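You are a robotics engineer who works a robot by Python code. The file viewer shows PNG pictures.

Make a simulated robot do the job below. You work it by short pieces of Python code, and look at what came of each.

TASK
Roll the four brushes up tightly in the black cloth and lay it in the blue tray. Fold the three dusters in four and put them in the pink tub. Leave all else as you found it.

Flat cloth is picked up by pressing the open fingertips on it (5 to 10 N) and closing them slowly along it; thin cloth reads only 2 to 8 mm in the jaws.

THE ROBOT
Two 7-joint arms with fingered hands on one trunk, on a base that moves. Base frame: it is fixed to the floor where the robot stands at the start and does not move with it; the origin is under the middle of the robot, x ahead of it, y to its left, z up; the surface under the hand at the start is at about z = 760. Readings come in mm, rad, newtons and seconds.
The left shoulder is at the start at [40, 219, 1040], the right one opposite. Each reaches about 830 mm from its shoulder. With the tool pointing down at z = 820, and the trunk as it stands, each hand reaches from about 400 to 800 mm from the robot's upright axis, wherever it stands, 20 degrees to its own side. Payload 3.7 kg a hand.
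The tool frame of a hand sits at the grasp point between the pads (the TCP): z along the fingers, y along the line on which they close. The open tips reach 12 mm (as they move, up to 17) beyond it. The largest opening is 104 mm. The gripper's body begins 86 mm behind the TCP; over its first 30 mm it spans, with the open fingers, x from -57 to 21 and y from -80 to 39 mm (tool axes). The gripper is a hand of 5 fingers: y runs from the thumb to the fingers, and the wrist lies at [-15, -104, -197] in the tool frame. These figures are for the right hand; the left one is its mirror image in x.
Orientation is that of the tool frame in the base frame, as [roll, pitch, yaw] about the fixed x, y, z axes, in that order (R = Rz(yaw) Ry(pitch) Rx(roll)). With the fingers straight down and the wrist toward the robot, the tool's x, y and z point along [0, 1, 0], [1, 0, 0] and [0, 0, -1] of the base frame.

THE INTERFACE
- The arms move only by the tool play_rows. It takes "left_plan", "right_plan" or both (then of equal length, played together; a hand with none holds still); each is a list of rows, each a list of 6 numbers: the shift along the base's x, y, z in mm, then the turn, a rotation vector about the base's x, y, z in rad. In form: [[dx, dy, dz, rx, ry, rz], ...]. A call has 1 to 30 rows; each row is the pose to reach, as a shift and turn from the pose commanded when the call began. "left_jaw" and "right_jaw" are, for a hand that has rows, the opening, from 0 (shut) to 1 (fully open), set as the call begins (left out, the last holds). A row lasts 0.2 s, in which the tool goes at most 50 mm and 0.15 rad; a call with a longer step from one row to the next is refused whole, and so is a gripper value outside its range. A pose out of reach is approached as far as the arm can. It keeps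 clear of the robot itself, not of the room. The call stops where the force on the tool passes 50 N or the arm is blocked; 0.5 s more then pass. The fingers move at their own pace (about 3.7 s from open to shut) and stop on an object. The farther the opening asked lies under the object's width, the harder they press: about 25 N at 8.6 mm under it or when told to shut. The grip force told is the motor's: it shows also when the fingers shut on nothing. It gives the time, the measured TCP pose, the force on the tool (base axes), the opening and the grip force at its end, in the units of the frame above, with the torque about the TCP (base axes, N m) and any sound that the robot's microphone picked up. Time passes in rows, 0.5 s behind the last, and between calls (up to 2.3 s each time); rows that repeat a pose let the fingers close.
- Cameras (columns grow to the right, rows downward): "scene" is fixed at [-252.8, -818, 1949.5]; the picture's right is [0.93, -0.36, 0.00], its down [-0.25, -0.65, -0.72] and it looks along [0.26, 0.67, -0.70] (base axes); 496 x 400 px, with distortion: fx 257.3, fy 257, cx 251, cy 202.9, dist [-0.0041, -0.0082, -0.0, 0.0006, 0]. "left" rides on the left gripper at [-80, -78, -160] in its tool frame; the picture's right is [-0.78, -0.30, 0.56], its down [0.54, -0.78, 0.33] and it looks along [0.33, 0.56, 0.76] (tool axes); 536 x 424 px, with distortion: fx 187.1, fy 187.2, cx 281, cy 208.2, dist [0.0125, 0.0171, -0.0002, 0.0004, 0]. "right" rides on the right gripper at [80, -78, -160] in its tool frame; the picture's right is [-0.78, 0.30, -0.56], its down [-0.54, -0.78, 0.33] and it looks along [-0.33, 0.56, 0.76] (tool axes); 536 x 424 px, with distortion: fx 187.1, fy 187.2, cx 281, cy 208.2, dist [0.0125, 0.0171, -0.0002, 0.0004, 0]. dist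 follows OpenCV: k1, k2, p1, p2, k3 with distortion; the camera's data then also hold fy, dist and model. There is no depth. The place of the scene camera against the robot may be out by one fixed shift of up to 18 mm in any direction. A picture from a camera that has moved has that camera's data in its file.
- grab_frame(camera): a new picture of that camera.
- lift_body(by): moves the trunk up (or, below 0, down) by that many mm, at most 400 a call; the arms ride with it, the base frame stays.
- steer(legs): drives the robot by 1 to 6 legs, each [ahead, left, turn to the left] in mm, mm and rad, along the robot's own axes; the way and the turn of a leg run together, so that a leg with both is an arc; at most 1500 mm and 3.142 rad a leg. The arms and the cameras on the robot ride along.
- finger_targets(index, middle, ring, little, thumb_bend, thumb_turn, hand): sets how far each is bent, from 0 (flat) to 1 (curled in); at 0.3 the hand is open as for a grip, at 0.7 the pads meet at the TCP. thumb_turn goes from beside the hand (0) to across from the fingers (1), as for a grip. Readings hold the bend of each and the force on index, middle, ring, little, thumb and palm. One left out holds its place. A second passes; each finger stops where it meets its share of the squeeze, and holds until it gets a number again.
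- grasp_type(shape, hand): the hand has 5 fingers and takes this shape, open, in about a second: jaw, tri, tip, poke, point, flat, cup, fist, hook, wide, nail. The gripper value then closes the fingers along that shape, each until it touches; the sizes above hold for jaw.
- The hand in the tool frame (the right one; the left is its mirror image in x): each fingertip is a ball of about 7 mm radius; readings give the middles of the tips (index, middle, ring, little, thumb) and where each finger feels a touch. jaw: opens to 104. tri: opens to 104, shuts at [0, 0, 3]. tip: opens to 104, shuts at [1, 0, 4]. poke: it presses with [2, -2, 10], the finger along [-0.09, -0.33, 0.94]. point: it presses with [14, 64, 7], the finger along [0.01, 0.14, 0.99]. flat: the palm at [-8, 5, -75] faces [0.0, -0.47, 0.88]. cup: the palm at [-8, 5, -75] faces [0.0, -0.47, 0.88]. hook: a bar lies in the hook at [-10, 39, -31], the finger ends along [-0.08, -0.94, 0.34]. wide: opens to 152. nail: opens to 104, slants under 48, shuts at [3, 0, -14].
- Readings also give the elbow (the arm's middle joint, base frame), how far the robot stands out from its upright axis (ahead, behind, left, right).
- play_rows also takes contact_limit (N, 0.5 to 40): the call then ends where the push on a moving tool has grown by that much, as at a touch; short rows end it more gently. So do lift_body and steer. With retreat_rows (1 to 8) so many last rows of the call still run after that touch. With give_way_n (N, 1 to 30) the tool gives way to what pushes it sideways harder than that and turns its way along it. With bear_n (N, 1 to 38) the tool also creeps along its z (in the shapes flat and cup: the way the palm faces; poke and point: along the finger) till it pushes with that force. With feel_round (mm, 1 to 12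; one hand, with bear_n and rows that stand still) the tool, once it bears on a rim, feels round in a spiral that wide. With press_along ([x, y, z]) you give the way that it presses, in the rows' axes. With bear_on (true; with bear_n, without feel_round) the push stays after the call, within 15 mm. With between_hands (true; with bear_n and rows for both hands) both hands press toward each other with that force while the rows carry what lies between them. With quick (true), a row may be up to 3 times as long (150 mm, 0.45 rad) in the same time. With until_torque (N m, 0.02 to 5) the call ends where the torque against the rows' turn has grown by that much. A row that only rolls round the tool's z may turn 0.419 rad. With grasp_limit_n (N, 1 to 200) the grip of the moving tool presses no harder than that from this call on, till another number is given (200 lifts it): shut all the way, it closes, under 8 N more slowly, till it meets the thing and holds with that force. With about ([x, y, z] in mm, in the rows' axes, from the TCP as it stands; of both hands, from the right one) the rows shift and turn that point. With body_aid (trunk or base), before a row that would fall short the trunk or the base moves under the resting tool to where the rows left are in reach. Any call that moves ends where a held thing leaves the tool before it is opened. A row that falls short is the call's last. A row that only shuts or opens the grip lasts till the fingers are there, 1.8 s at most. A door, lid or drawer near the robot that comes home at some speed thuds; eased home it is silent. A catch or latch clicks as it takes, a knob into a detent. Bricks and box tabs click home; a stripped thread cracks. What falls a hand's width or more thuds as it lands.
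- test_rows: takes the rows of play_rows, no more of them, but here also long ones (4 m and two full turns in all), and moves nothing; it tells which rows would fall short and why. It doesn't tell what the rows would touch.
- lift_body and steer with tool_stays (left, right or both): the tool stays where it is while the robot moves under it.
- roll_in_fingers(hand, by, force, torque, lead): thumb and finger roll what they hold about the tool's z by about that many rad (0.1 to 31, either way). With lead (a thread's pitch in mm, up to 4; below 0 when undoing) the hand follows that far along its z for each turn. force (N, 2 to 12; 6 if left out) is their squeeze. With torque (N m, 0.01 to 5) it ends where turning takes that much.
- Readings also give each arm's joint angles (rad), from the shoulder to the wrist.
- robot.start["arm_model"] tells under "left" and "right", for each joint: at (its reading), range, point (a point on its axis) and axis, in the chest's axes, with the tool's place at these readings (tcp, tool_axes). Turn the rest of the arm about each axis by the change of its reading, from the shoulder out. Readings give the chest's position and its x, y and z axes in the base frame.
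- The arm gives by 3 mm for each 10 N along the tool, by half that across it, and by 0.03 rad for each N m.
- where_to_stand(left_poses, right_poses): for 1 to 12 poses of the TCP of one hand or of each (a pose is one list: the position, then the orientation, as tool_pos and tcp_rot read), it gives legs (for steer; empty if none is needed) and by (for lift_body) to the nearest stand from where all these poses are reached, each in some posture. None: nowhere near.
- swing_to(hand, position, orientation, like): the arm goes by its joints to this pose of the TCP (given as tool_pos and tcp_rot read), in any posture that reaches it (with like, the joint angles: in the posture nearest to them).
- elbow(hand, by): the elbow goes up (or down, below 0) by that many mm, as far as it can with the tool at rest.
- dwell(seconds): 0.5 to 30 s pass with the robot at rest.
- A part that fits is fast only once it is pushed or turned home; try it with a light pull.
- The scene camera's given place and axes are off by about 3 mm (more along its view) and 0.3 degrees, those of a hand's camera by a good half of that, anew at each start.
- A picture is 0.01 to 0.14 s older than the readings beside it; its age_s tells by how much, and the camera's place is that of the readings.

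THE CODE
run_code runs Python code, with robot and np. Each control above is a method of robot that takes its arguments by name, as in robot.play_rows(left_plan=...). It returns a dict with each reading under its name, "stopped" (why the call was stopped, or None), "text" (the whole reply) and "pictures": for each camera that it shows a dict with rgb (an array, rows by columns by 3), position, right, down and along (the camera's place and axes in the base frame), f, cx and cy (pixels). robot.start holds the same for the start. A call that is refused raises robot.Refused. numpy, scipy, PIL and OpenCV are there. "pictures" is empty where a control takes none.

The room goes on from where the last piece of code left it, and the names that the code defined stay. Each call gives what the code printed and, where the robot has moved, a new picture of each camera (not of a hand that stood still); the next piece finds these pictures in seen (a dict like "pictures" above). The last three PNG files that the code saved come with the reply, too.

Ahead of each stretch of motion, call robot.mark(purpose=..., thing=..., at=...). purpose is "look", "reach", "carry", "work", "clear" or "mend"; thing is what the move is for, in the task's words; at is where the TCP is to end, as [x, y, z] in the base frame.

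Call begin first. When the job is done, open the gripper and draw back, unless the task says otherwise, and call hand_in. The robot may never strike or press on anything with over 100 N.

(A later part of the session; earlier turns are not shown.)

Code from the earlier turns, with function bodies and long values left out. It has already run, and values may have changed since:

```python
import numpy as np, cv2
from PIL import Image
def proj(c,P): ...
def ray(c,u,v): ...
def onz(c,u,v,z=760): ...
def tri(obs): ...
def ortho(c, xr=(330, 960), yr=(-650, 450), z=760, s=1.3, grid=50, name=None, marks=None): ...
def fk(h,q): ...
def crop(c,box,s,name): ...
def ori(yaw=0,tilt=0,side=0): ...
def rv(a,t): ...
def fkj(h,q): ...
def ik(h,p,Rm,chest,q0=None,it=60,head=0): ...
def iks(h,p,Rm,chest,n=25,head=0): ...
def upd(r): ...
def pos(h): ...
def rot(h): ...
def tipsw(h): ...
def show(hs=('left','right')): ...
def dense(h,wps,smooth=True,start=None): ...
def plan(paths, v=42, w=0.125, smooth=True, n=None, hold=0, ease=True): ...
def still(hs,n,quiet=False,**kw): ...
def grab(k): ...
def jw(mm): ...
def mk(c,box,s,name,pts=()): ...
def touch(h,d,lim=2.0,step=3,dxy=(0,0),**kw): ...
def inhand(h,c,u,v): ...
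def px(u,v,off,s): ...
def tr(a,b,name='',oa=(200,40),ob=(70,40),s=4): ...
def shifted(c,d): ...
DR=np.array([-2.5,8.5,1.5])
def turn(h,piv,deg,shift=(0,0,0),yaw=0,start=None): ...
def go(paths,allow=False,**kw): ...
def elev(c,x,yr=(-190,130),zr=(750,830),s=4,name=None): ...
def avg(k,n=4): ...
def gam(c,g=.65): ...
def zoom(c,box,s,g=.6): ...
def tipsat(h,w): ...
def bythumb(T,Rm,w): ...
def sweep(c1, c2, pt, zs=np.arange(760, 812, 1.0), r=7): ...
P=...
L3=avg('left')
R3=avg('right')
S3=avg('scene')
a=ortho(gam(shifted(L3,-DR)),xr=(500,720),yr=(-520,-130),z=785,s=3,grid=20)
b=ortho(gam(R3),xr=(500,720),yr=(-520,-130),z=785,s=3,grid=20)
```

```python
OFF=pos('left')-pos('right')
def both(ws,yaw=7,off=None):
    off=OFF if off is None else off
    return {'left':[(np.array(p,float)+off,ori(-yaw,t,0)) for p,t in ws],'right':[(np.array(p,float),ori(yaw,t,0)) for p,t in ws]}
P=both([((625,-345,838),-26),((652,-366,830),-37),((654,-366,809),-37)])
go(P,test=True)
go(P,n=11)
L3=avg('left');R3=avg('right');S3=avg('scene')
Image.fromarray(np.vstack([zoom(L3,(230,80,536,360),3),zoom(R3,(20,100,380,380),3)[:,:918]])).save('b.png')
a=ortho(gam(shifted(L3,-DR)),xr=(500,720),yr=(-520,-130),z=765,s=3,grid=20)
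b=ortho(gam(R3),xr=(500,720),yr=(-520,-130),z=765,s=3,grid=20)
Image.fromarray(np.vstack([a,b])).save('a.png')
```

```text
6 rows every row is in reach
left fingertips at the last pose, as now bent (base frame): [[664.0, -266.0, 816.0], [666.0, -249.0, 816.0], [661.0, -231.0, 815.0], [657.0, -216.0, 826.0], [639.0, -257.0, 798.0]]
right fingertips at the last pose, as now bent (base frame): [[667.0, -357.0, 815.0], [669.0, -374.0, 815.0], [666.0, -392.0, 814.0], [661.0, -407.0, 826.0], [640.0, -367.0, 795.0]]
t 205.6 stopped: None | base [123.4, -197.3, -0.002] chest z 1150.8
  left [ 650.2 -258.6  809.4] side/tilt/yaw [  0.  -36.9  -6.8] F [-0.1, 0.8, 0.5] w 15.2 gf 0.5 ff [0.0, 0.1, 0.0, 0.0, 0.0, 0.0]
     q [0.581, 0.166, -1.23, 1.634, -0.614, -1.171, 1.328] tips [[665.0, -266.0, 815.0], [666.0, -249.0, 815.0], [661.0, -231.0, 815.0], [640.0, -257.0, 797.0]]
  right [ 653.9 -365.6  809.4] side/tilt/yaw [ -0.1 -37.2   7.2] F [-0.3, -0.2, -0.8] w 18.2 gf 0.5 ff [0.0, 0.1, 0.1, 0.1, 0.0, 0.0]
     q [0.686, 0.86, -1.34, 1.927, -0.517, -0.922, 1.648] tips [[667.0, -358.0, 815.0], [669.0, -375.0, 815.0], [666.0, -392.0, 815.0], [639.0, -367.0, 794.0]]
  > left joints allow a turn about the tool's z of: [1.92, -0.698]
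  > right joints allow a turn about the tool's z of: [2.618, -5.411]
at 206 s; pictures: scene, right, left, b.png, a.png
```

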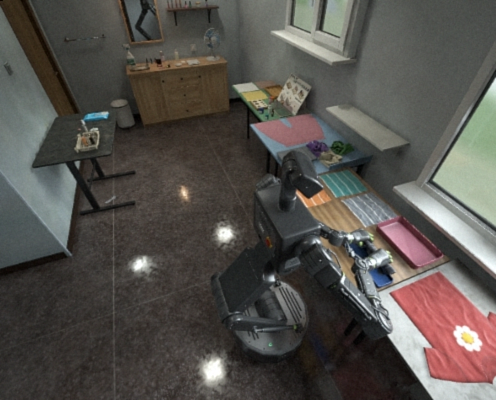

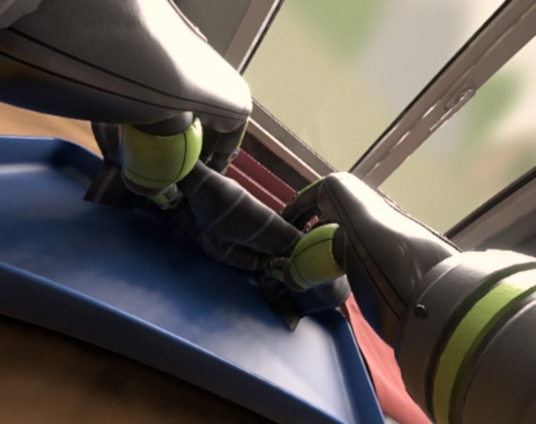

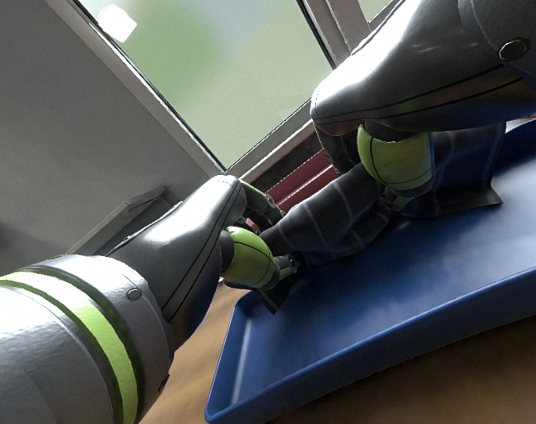

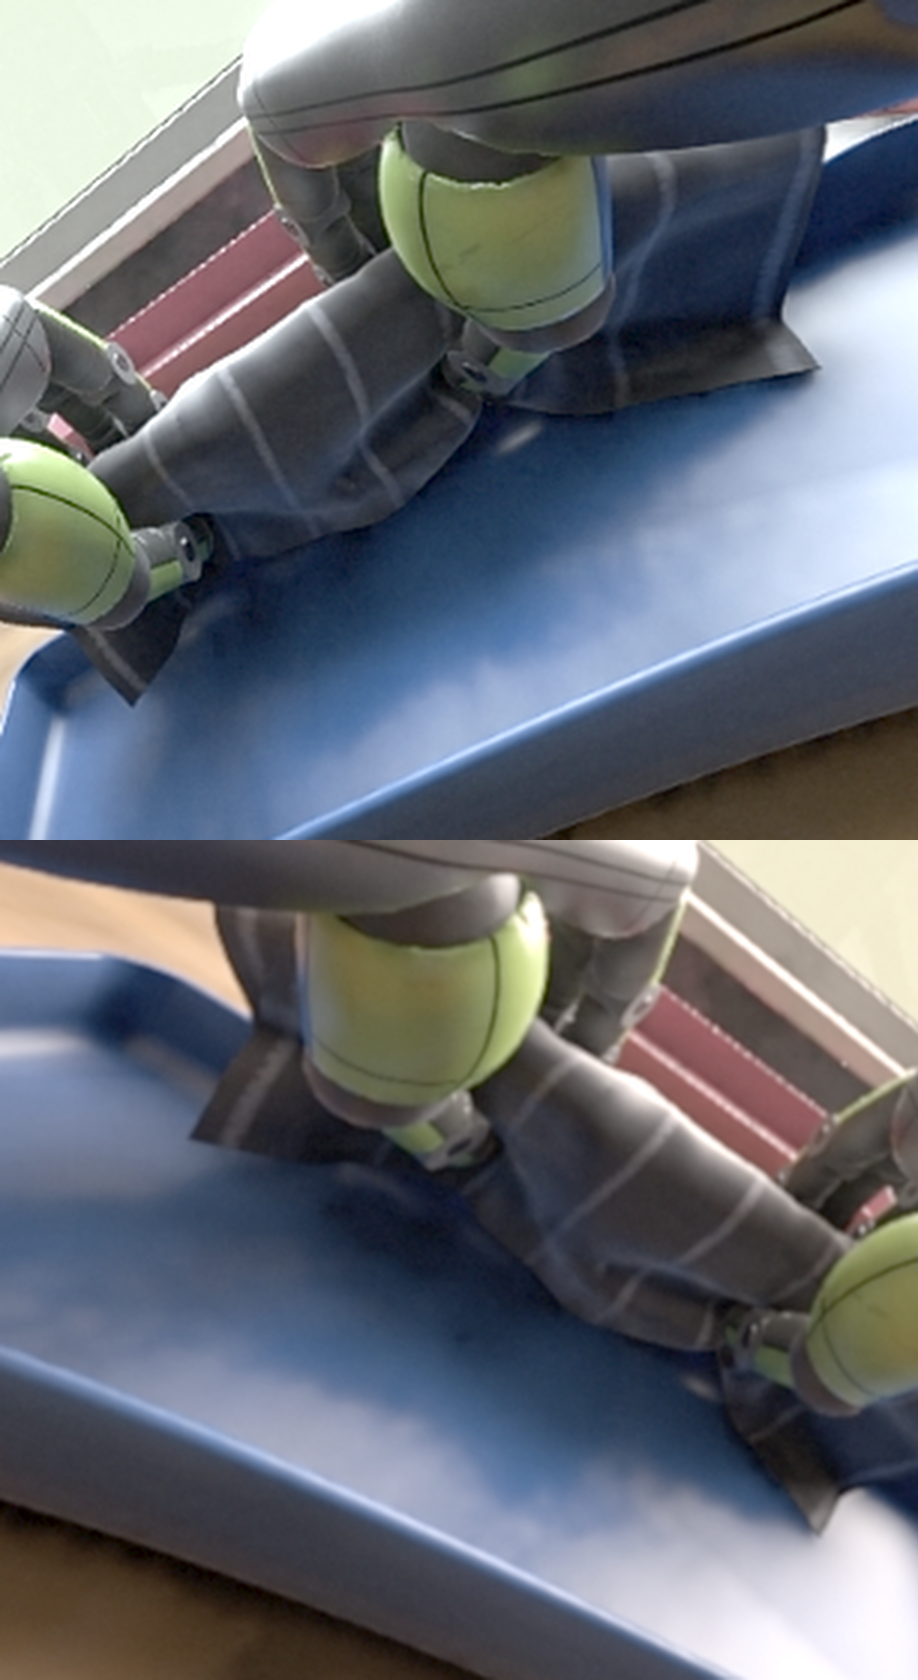

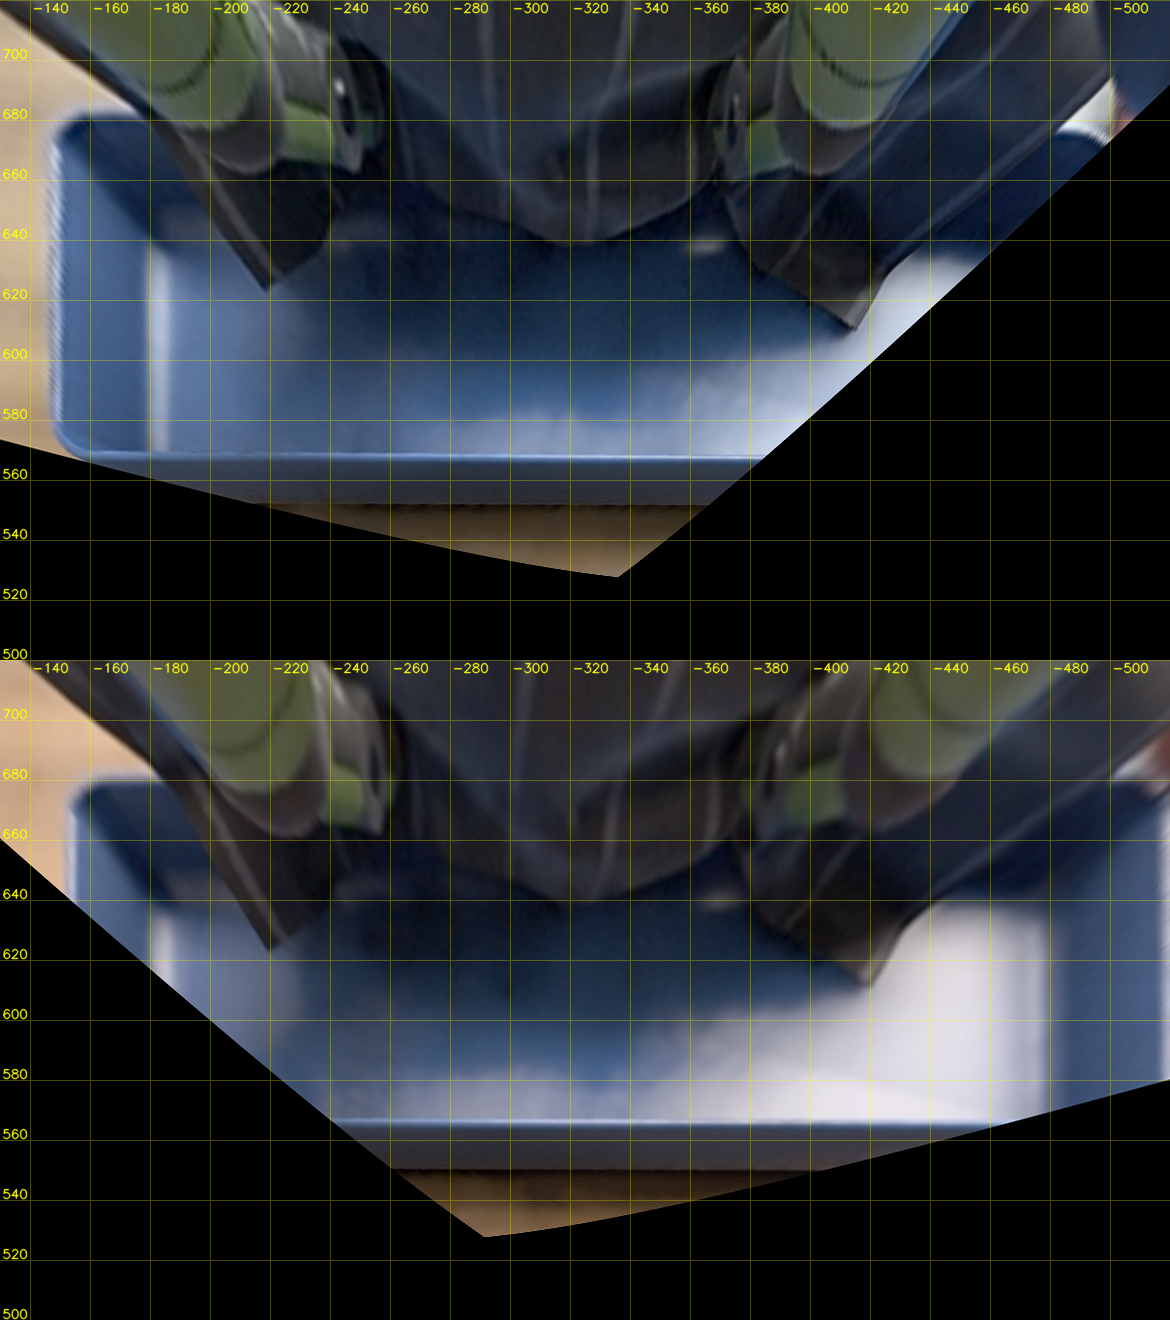

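```python
P=both([((648,-366,803),-37),((634,-366,797),-36),((620,-366,791),-31),((609,-366,784),-22),((603,-366,778),-12)])
go(P,n=13,contact_limit=3)
L3=avg('left');R3=avg('right')
Image.fromarray(np.vstack([zoom(L3,(200,80,536,380),3),zoom(R3,(30,80,366,380),3)])).save('b.png')
a=ortho(gam(shifted(L3,-DR)),xr=(520,680),yr=(-500,-150),z=775,s=3.5,grid=20)
b=ortho(gam(R3),xr=(520,680),yr=(-500,-150),z=775,s=3.5,grid=20)
Image.fromarray(np.vstack([a,b])).save('a.png')
```

```text
t 207.6 stopped: stopped in row 3 (left hand): the force on the tool changed by as much as was asked; the commanded pose now lies on the row's line, as far along as the tool got | base [123.4, -197.3, -0.002] chest z 1150.8
  left [ 632.4 -258.7  801. ] side/tilt/yaw [ -0.1 -36.6  -7.4] F [-0.1, 0.4, 1.1] w 15.2 gf 0.7 ff [0.1, 0.0, 0.1, 0.0, 0.0, 0.0]
     q [0.541, 0.18, -1.243, 1.669, -0.644, -1.178, 1.332] tips [[647.0, -267.0, 806.0], [648.0, -250.0, 806.0], [643.0, -231.0, 806.0], [622.0, -257.0, 789.0]]
  right [ 636.1 -366.   797.5] side/tilt/yaw [ -0.  -35.8   6.7] F [-0.3, -0.1, 0.4] w 18.2 gf 0.6 ff [0.1, 0.0, 0.0, 0.1, 0.0, 0.0]
     q [0.644, 0.871, -1.342, 1.957, -0.531, -0.951, 1.648] tips [[651.0, -359.0, 803.0], [652.0, -376.0, 803.0], [648.0, -393.0, 803.0], [622.0, -367.0, 783.0]]
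  > left joints allow a turn about the tool's z of: [1.92, -0.698]
  > right joints allow a turn about the tool's z of: [2.443, -5.411]
  > stopped in row 3 (left hand): the force on the tool changed by as much as was asked; the commanded pose now lies on the row's line, as far along as the tool got
at 208 s; pictures: scene, right, left, b.png, a.png
```

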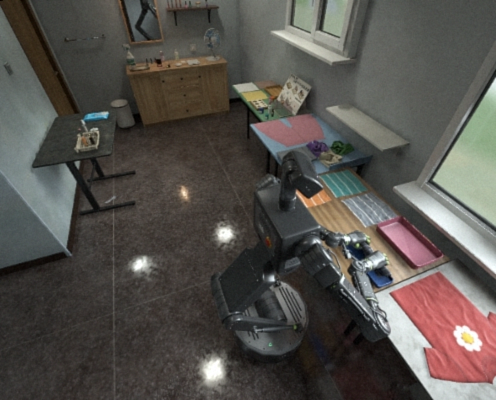

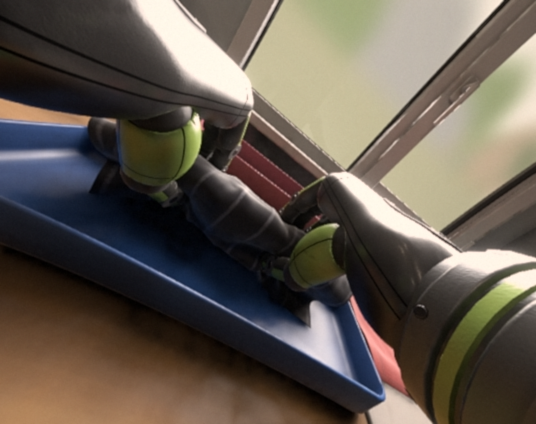

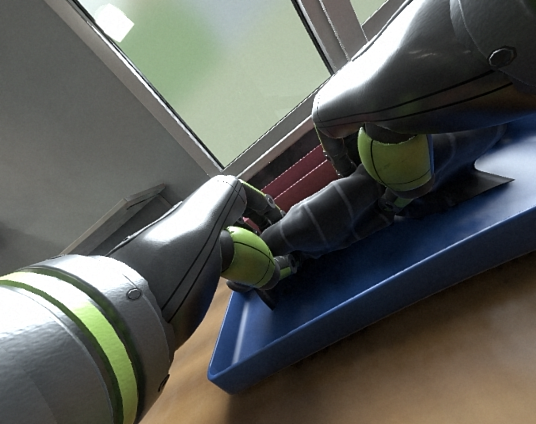

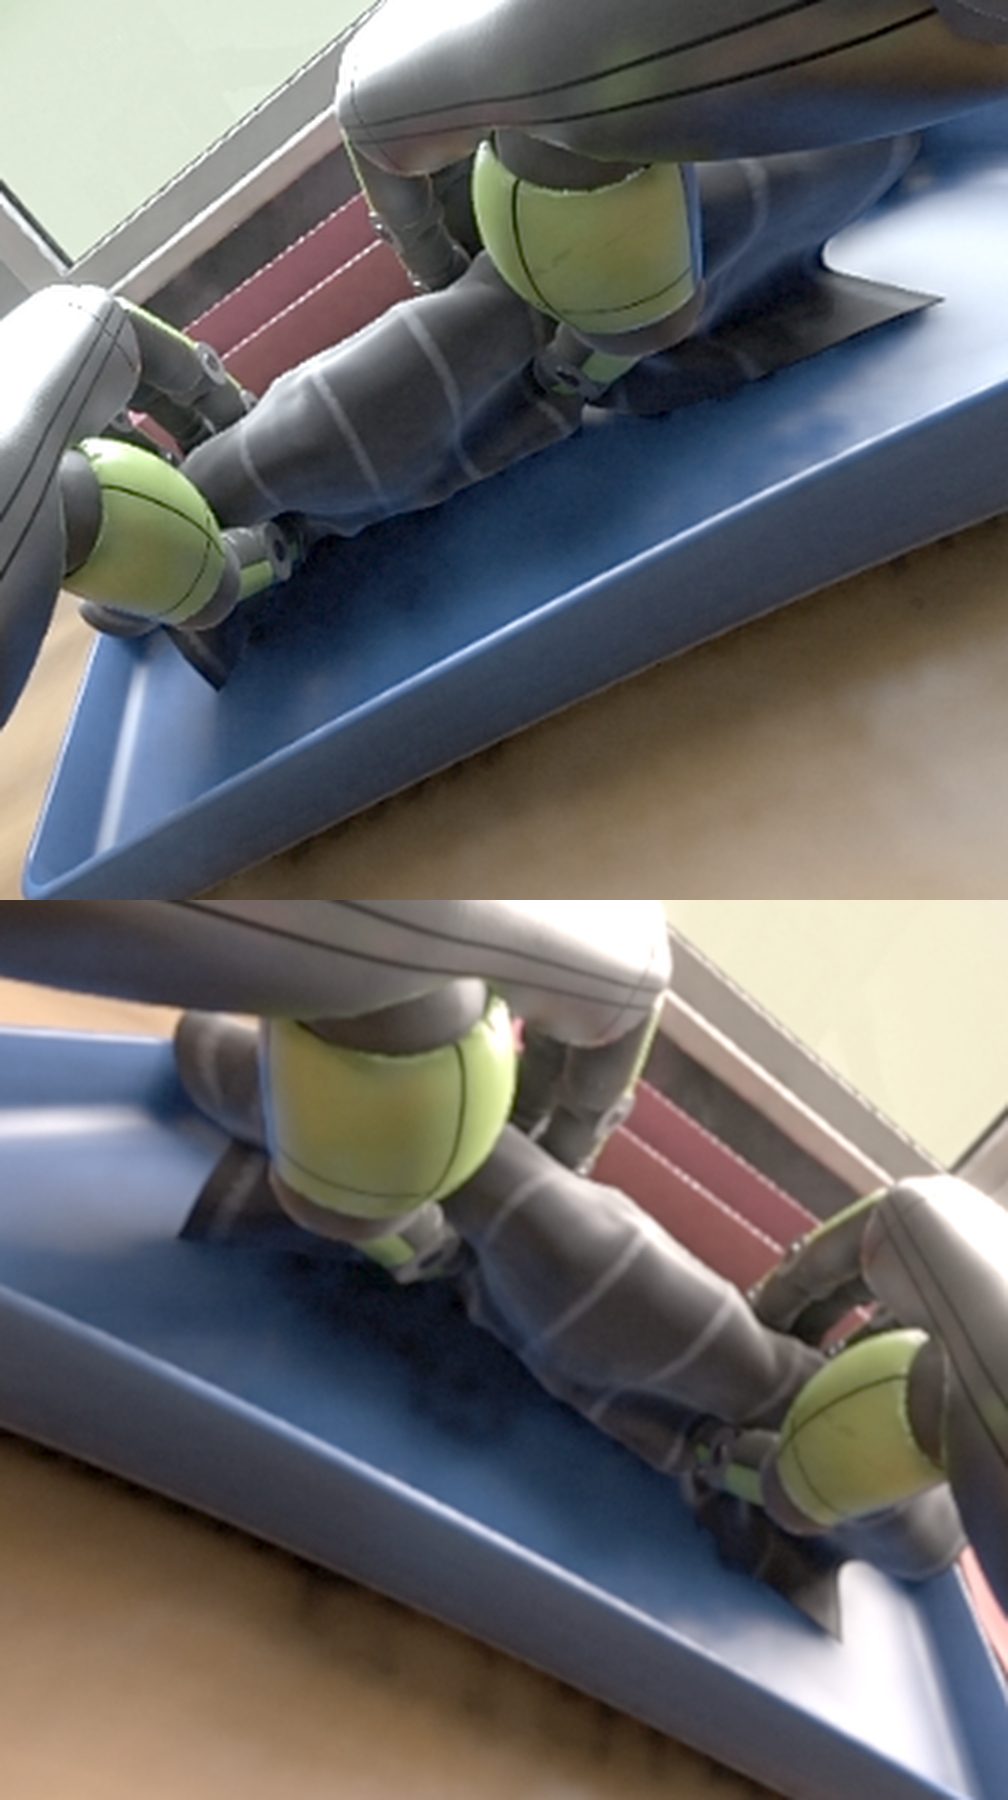

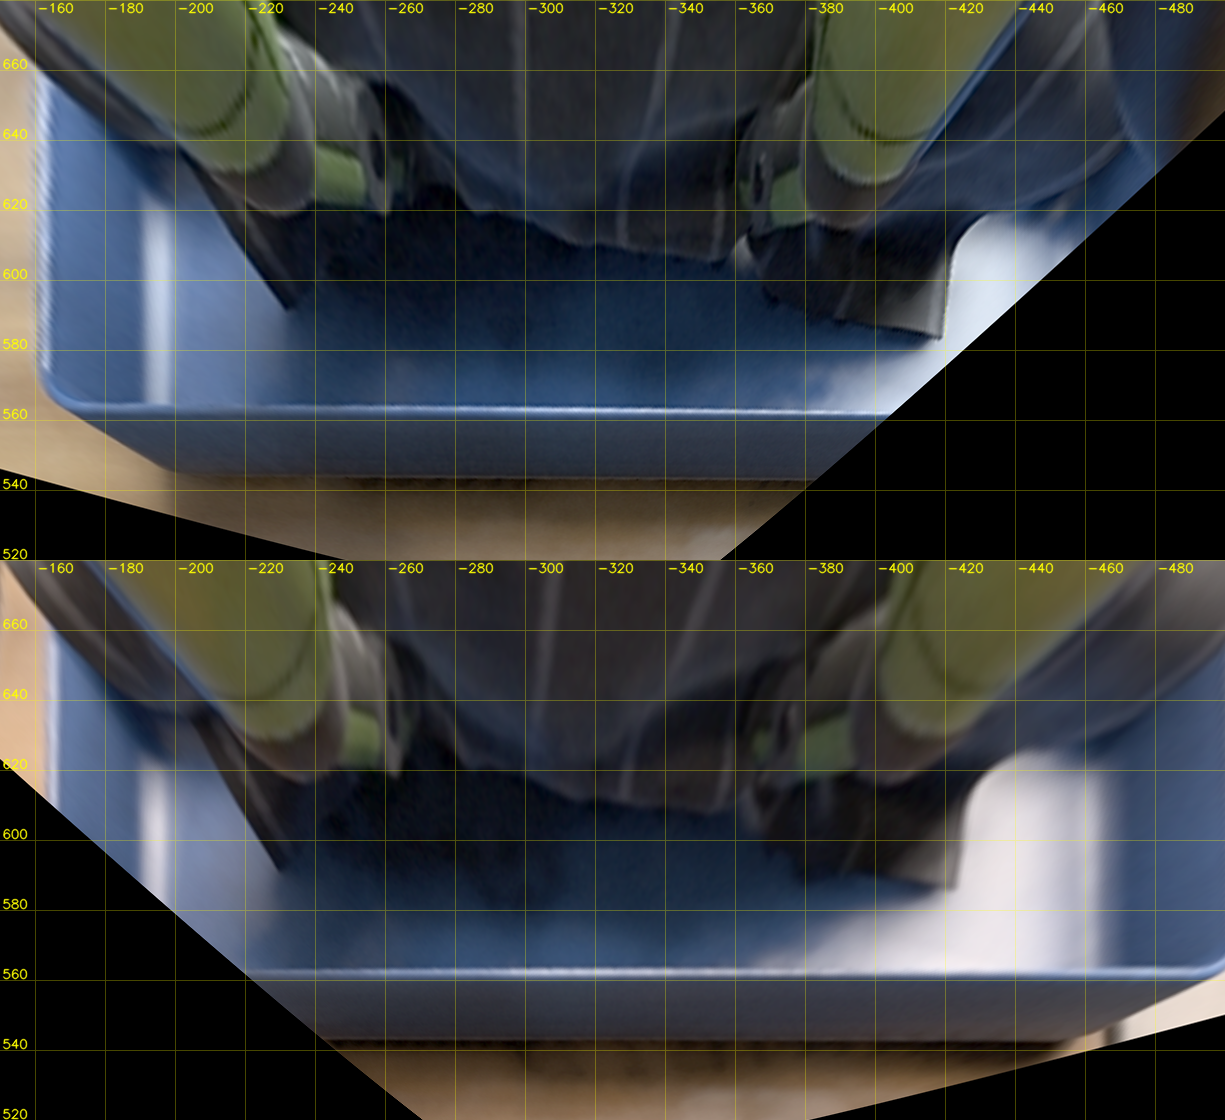

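```python
robot.mark(purpose='mend',thing='the roll',at=[664,-366,812])
P=both([((645,-366,822),-38),((675,-366,834),-39),((704,-366,826),-40),((705,-366,815),-40),((690,-366,812.5),-40),((664,-366,812),-39)])
go(P,n=18)
L3=avg('left');R3=avg('right')
Image.fromarray(np.vstack([zoom(L3,(200,80,536,380),3),zoom(R3,(30,80,366,380),3)])).save('b.png')
```

```text
t 211.7 stopped: None | base [123.4, -197.3, -0.002] chest z 1151.1
  left [ 660.6 -258.6  811. ] side/tilt/yaw [  0.3 -38.7  -7. ] F [0.0, 0.4, -0.2] w 14.8 gf 0.7 ff [0.1, 0.0, 0.0, 0.1, 0.1, 0.0]
     q [0.571, 0.154, -1.206, 1.599, -0.66, -1.126, 1.335] tips [[673.0, -266.0, 817.0], [676.0, -249.0, 817.0], [671.0, -231.0, 817.0], [651.0, -257.0, 799.0]]
  right [ 664.  -366.1  811.8] side/tilt/yaw [  0.3 -39.2   7.2] F [-0.1, 0.5, -0.6] w 18.1 gf 0.3 ff [0.1, 0.0, 0.1, 0.0, 0.1, 0.0]
     q [0.656, 0.846, -1.295, 1.89, -0.565, -0.881, 1.665] tips [[677.0, -358.0, 818.0], [679.0, -376.0, 818.0], [676.0, -393.0, 817.0], [651.0, -367.0, 798.0]]
  > left joints allow a turn about the tool's z of: [1.92, -0.698]
  > right joints allow a turn about the tool's z of: [2.793, -5.411]
at 212 s; pictures: scene, right, left, b.png
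```

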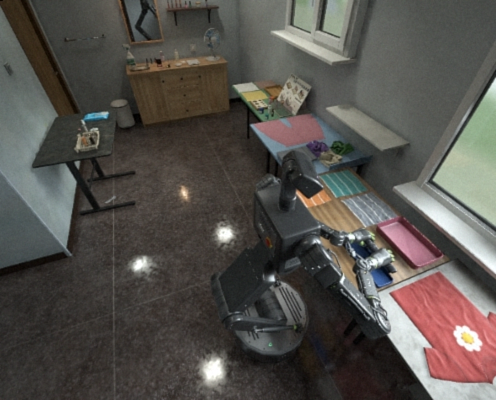

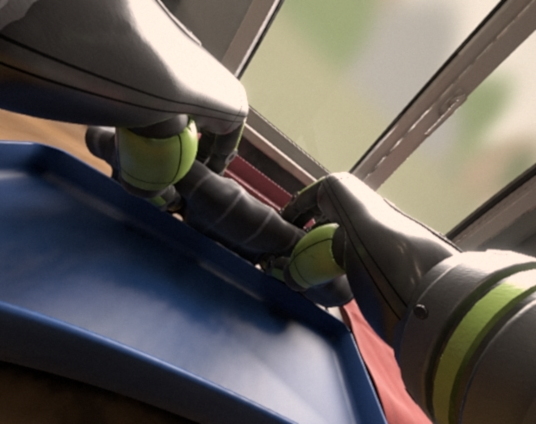

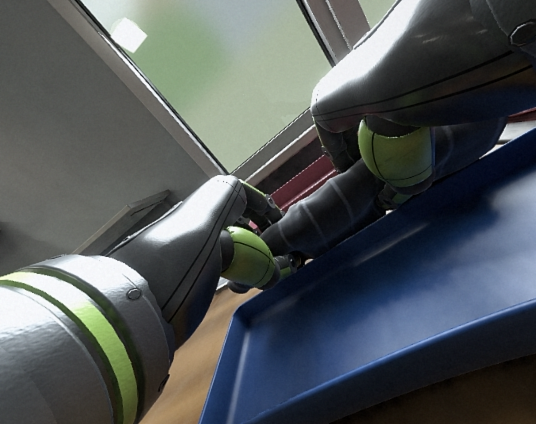

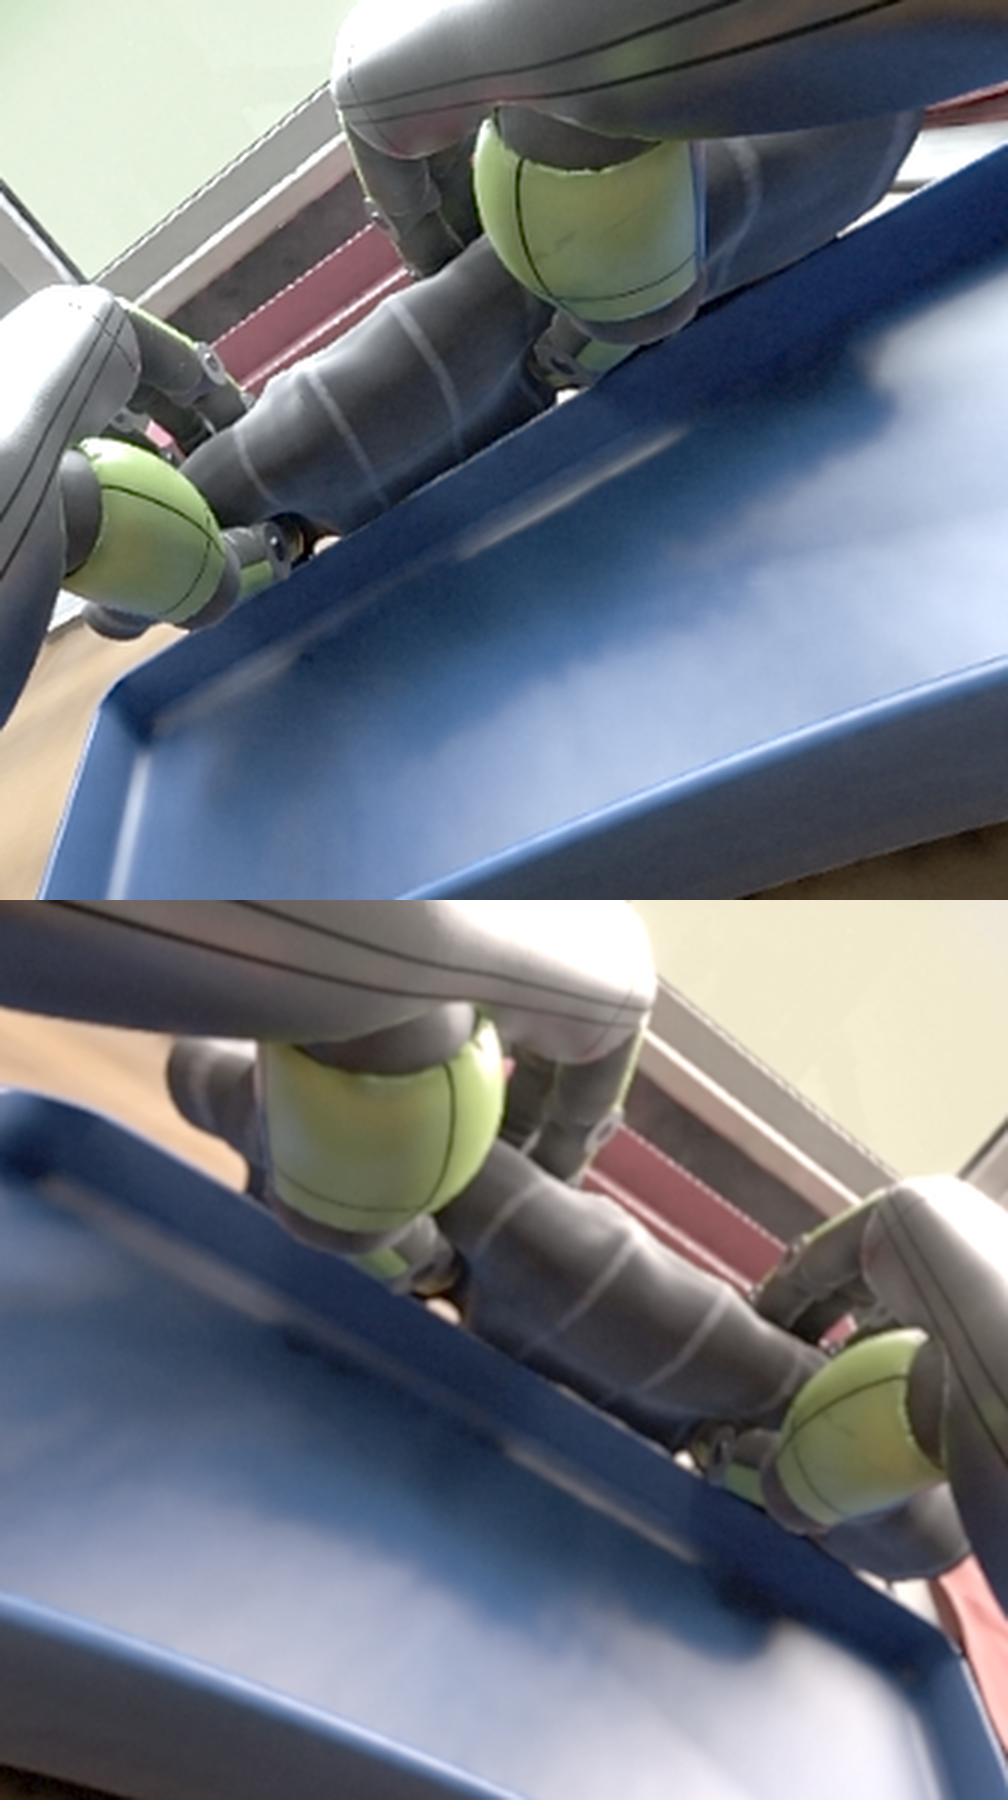

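```python
a=ortho(gam(shifted(L3,-DR)),xr=(530,700),yr=(-500,-150),z=785,s=3.5,grid=20)
b=ortho(gam(R3),xr=(530,700),yr=(-500,-150),z=785,s=3.5,grid=20)
Image.fromarray(np.vstack([a,b])).save('a.png');print(L3['position'],R3['position'])
```

```text
[ 491.7 -318.6  886.9] [ 493.9 -308.4  887.8]
at 212 s; pictures: a.png
```

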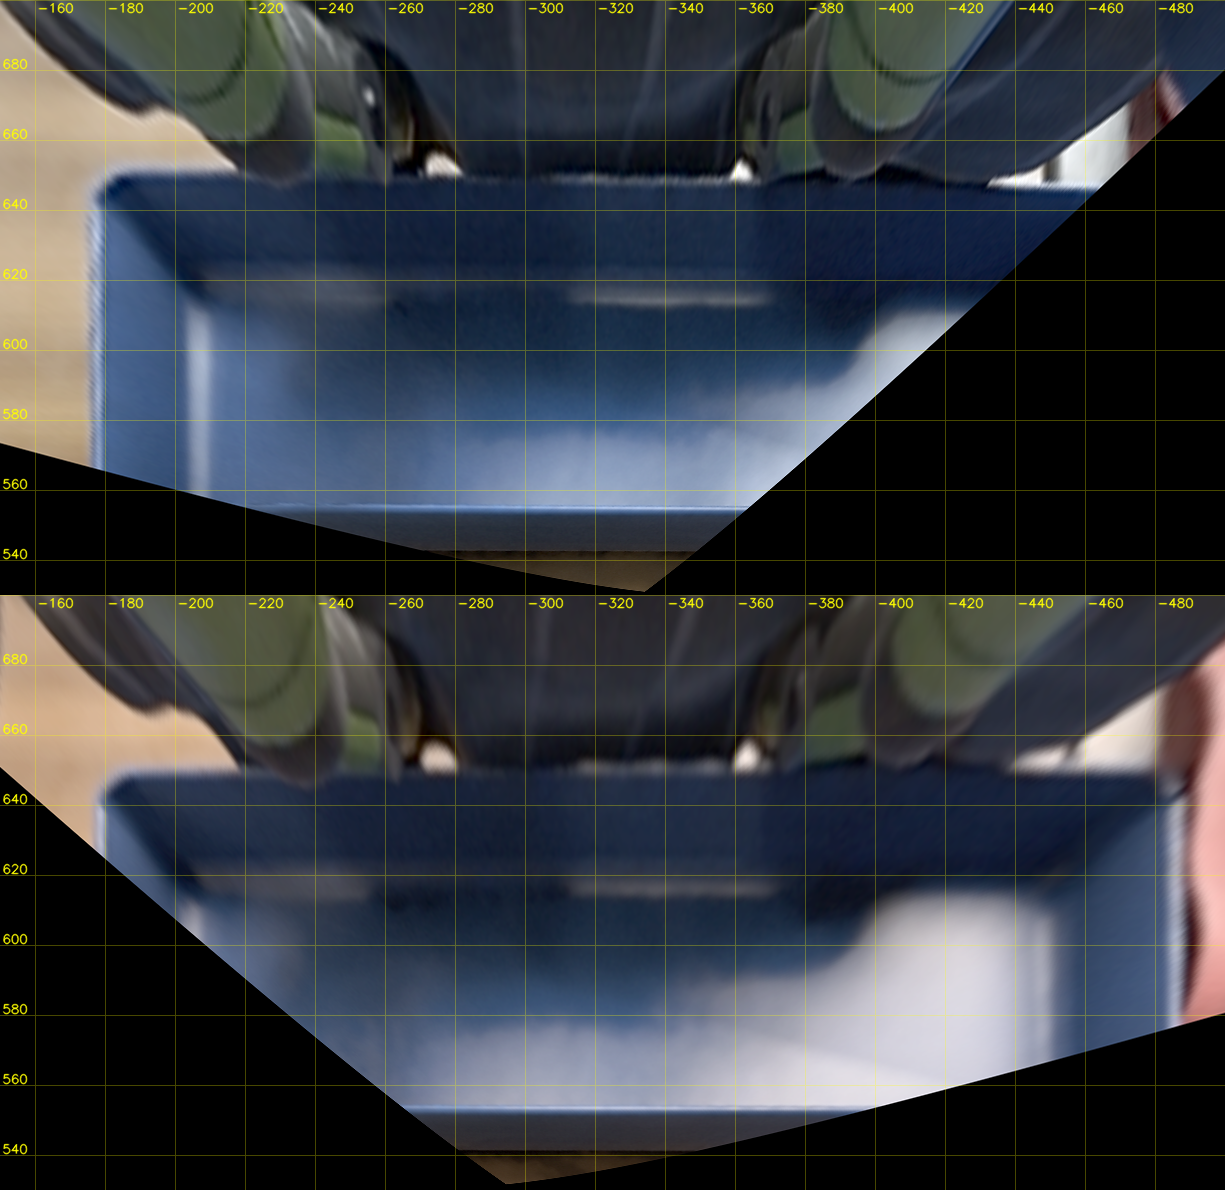

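```python
robot.mark(purpose='carry',thing='the roll',at=[603,-366,778])
P=both([((655,-366,809),-39),((645,-366,801),-38),((633,-366,793),-36),((620,-366,786),-31),((609,-366,781),-23),((603,-366,778),-14)])
go(P,n=14)
L3=avg('left');R3=avg('right')
Image.fromarray(np.vstack([zoom(L3,(200,80,536,380),3),zoom(R3,(30,80,366,380),3)])).save('b.png')
a=ortho(gam(shifted(L3,-DR)),xr=(520,680),yr=(-500,-150),z=785,s=3.5,grid=20)
b=ortho(gam(R3),xr=(520,680),yr=(-500,-150),z=785,s=3.5,grid=20)
Image.fromarray(np.vstack([a,b])).save('a.png')
```

```text
t 214.9 stopped: None | base [123.4, -197.3, -0.002] chest z 1151.5
  left [ 600.  -258.4  781.4] side/tilt/yaw [ -0.2 -14.4  -6.8] F [0.2, 0.5, 4.1] w 15.4 gf 0.7 ff [0.0, 0.0, 0.0, 0.0, 0.0, 0.0]
     q [0.571, 0.126, -1.134, 1.716, -0.204, -1.382, 1.075] tips [[616.0, -266.0, 781.0], [616.0, -249.0, 781.0], [612.0, -231.0, 784.0], [585.0, -256.0, 774.0]]
  right [ 603.2 -365.7  778.7] side/tilt/yaw [ -0.1 -14.    6.9] F [0.6, -0.2, 1.5] w 18.2 gf 0.4 ff [0.1, 0.0, 0.0, 0.0, 0.0, 0.0]
     q [0.799, 0.885, -1.375, 2.021, 0.086, -1.044, 1.33] tips [[620.0, -358.0, 778.0], [620.0, -375.0, 779.0], [617.0, -392.0, 780.0], [585.0, -367.0, 772.0]]
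  > left joints allow a turn about the tool's z of: [4.014, -0.698]
  > right joints allow a turn about the tool's z of: [0.873, -1.047]
at 216 s; pictures: scene, right, left, b.png, a.png
```

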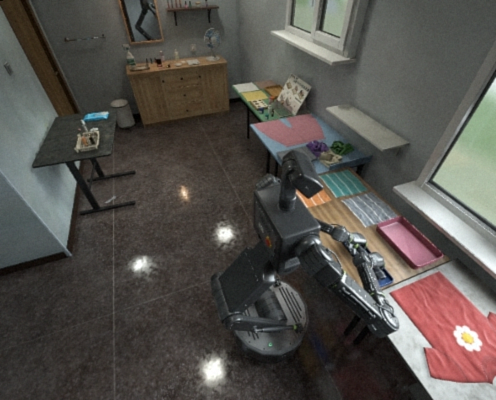

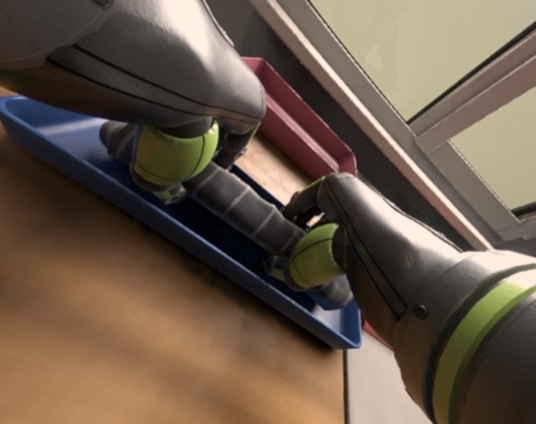

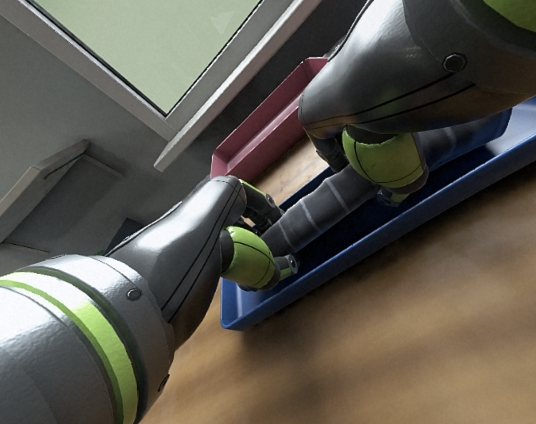

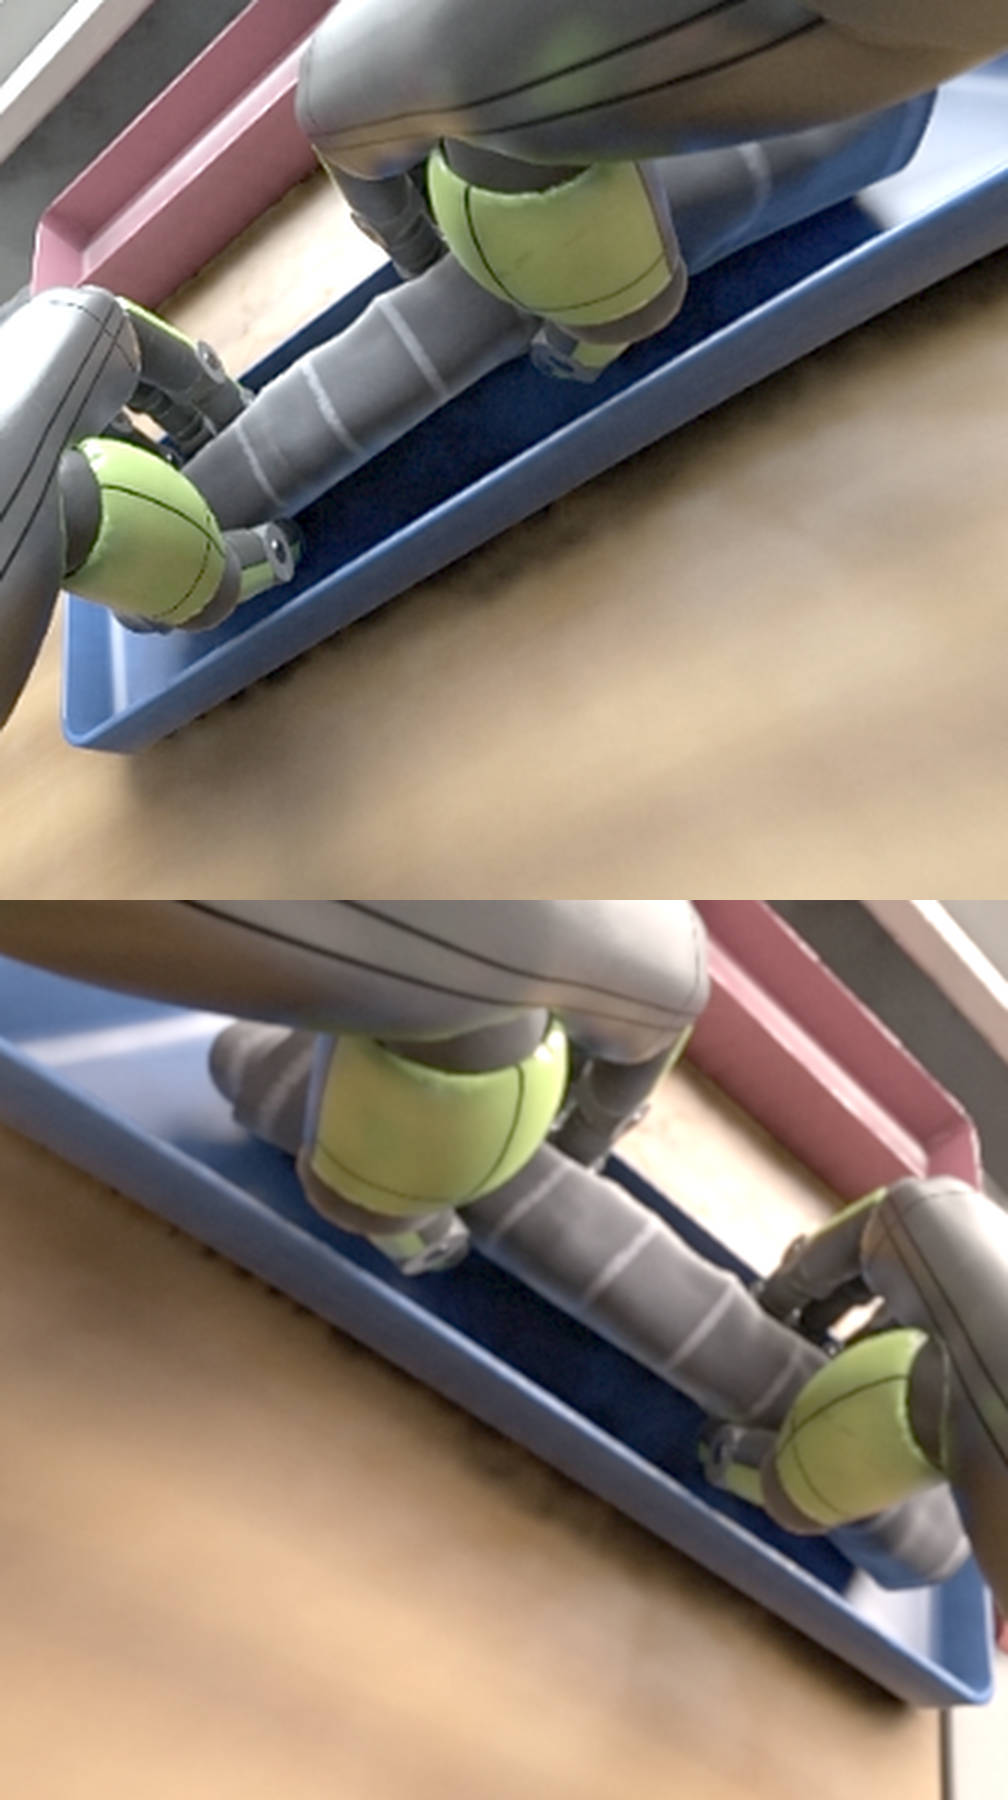

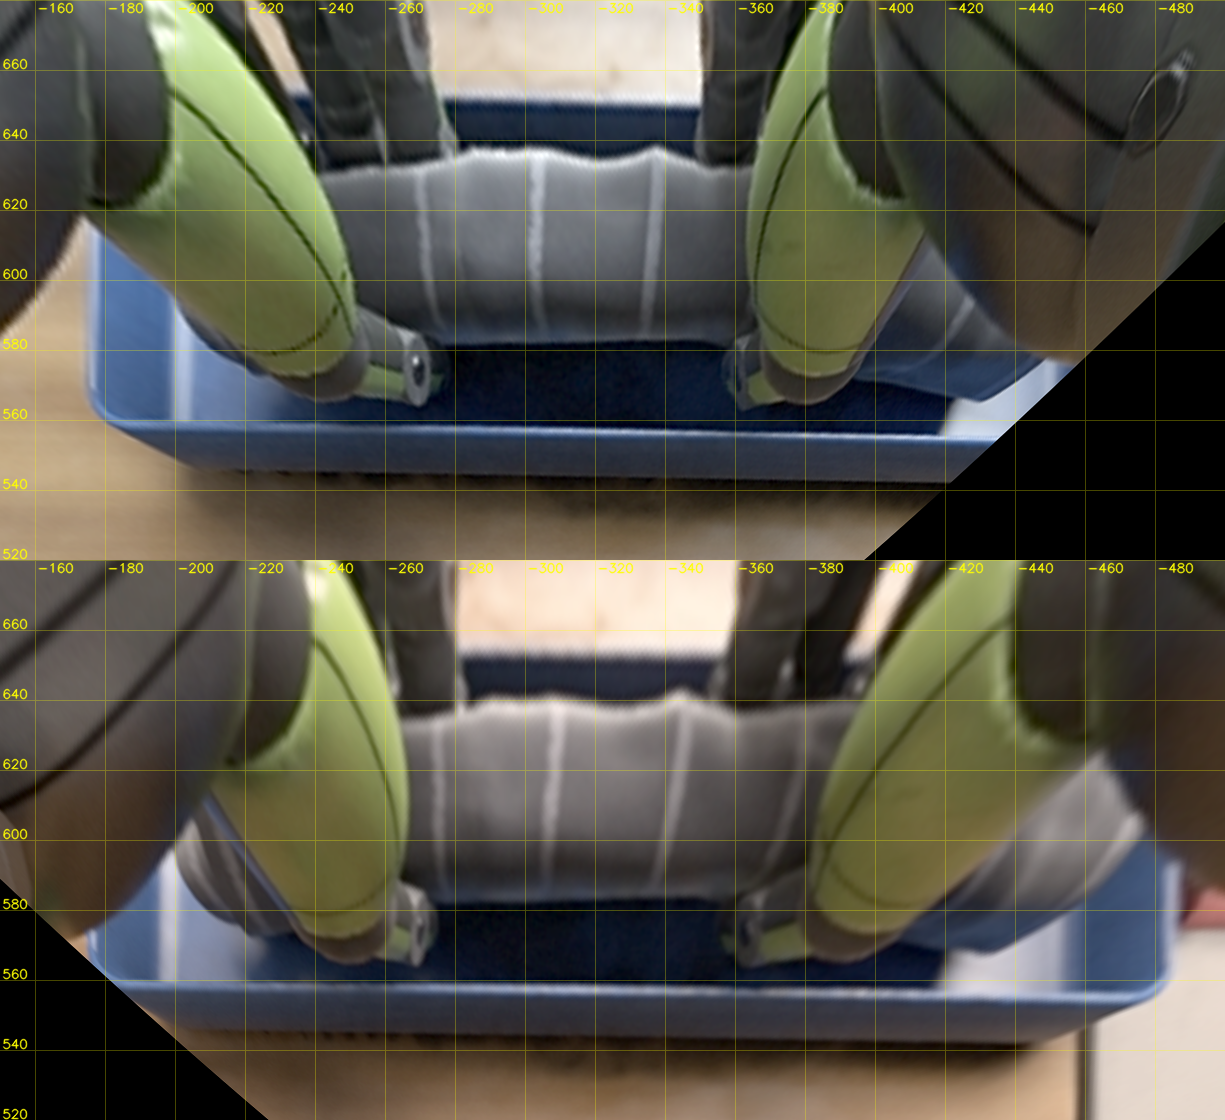

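```python
robot.mark(purpose='clear',thing='the roll',at=[605,-366,835])
OFF2=pos('left')-pos('right')
P=both([((603.5,-366,780.5),-12),((605,-366,782),-8),((605,-366,783),-5)],off=OFF2-[0,0,1])
go(P,n=7,left_jaw=jw(48),right_jaw=jw(48),allow=True)
L3=avg('left');R3=avg('right')
Image.fromarray(np.vstack([zoom(L3,(200,80,536,380),3),zoom(R3,(30,80,366,380),3)])).save('b.png')
a=ortho(gam(shifted(L3,-DR)),xr=(520,680),yr=(-500,-150),z=785,s=3.5,grid=20)
b=ortho(gam(R3),xr=(520,680),yr=(-500,-150),z=785,s=3.5,grid=20)
Image.fromarray(np.vstack([a,b])).save('a.png')
```

```text
t 217.4 stopped: None | base [123.4, -197.3, -0.002] chest z 1151.5
  left [ 600.3 -258.8  783.5] side/tilt/yaw [ 0.  -4.5 -7.1] F [-1.4, 0.2, 2.8] w 49.2 gf 0.0 ff [0.2, 0.0, 0.0, 0.0, 0.5, 0.0]
     q [0.627, 0.077, -1.059, 1.656, -0.005, -1.473, 0.969] tips [[630.0, -269.0, 782.0], [633.0, -252.0, 782.0], [634.0, -235.0, 785.0], [566.0, -255.0, 778.0]]
  right [ 604.9 -366.7  783.4] side/tilt/yaw [-0.1 -5.   7.1] F [-0.8, 0.4, 1.0] w 46.7 gf 0.0 ff [0.0, 1.2, 0.0, 0.1, 0.1, 0.0]
     q [0.904, 0.859, -1.374, 1.974, 0.375, -1.093, 1.187] tips [[635.0, -357.0, 782.0], [636.0, -374.0, 783.0], [641.0, -391.0, 785.0], [574.0, -370.0, 778.0]]
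  > left joints allow a turn about the tool's z of: [2.793, -0.698]
  > right joints allow a turn about the tool's z of: [0.698, -0.873]
at 217 s; pictures: scene, right, left, b.png, a.png
```

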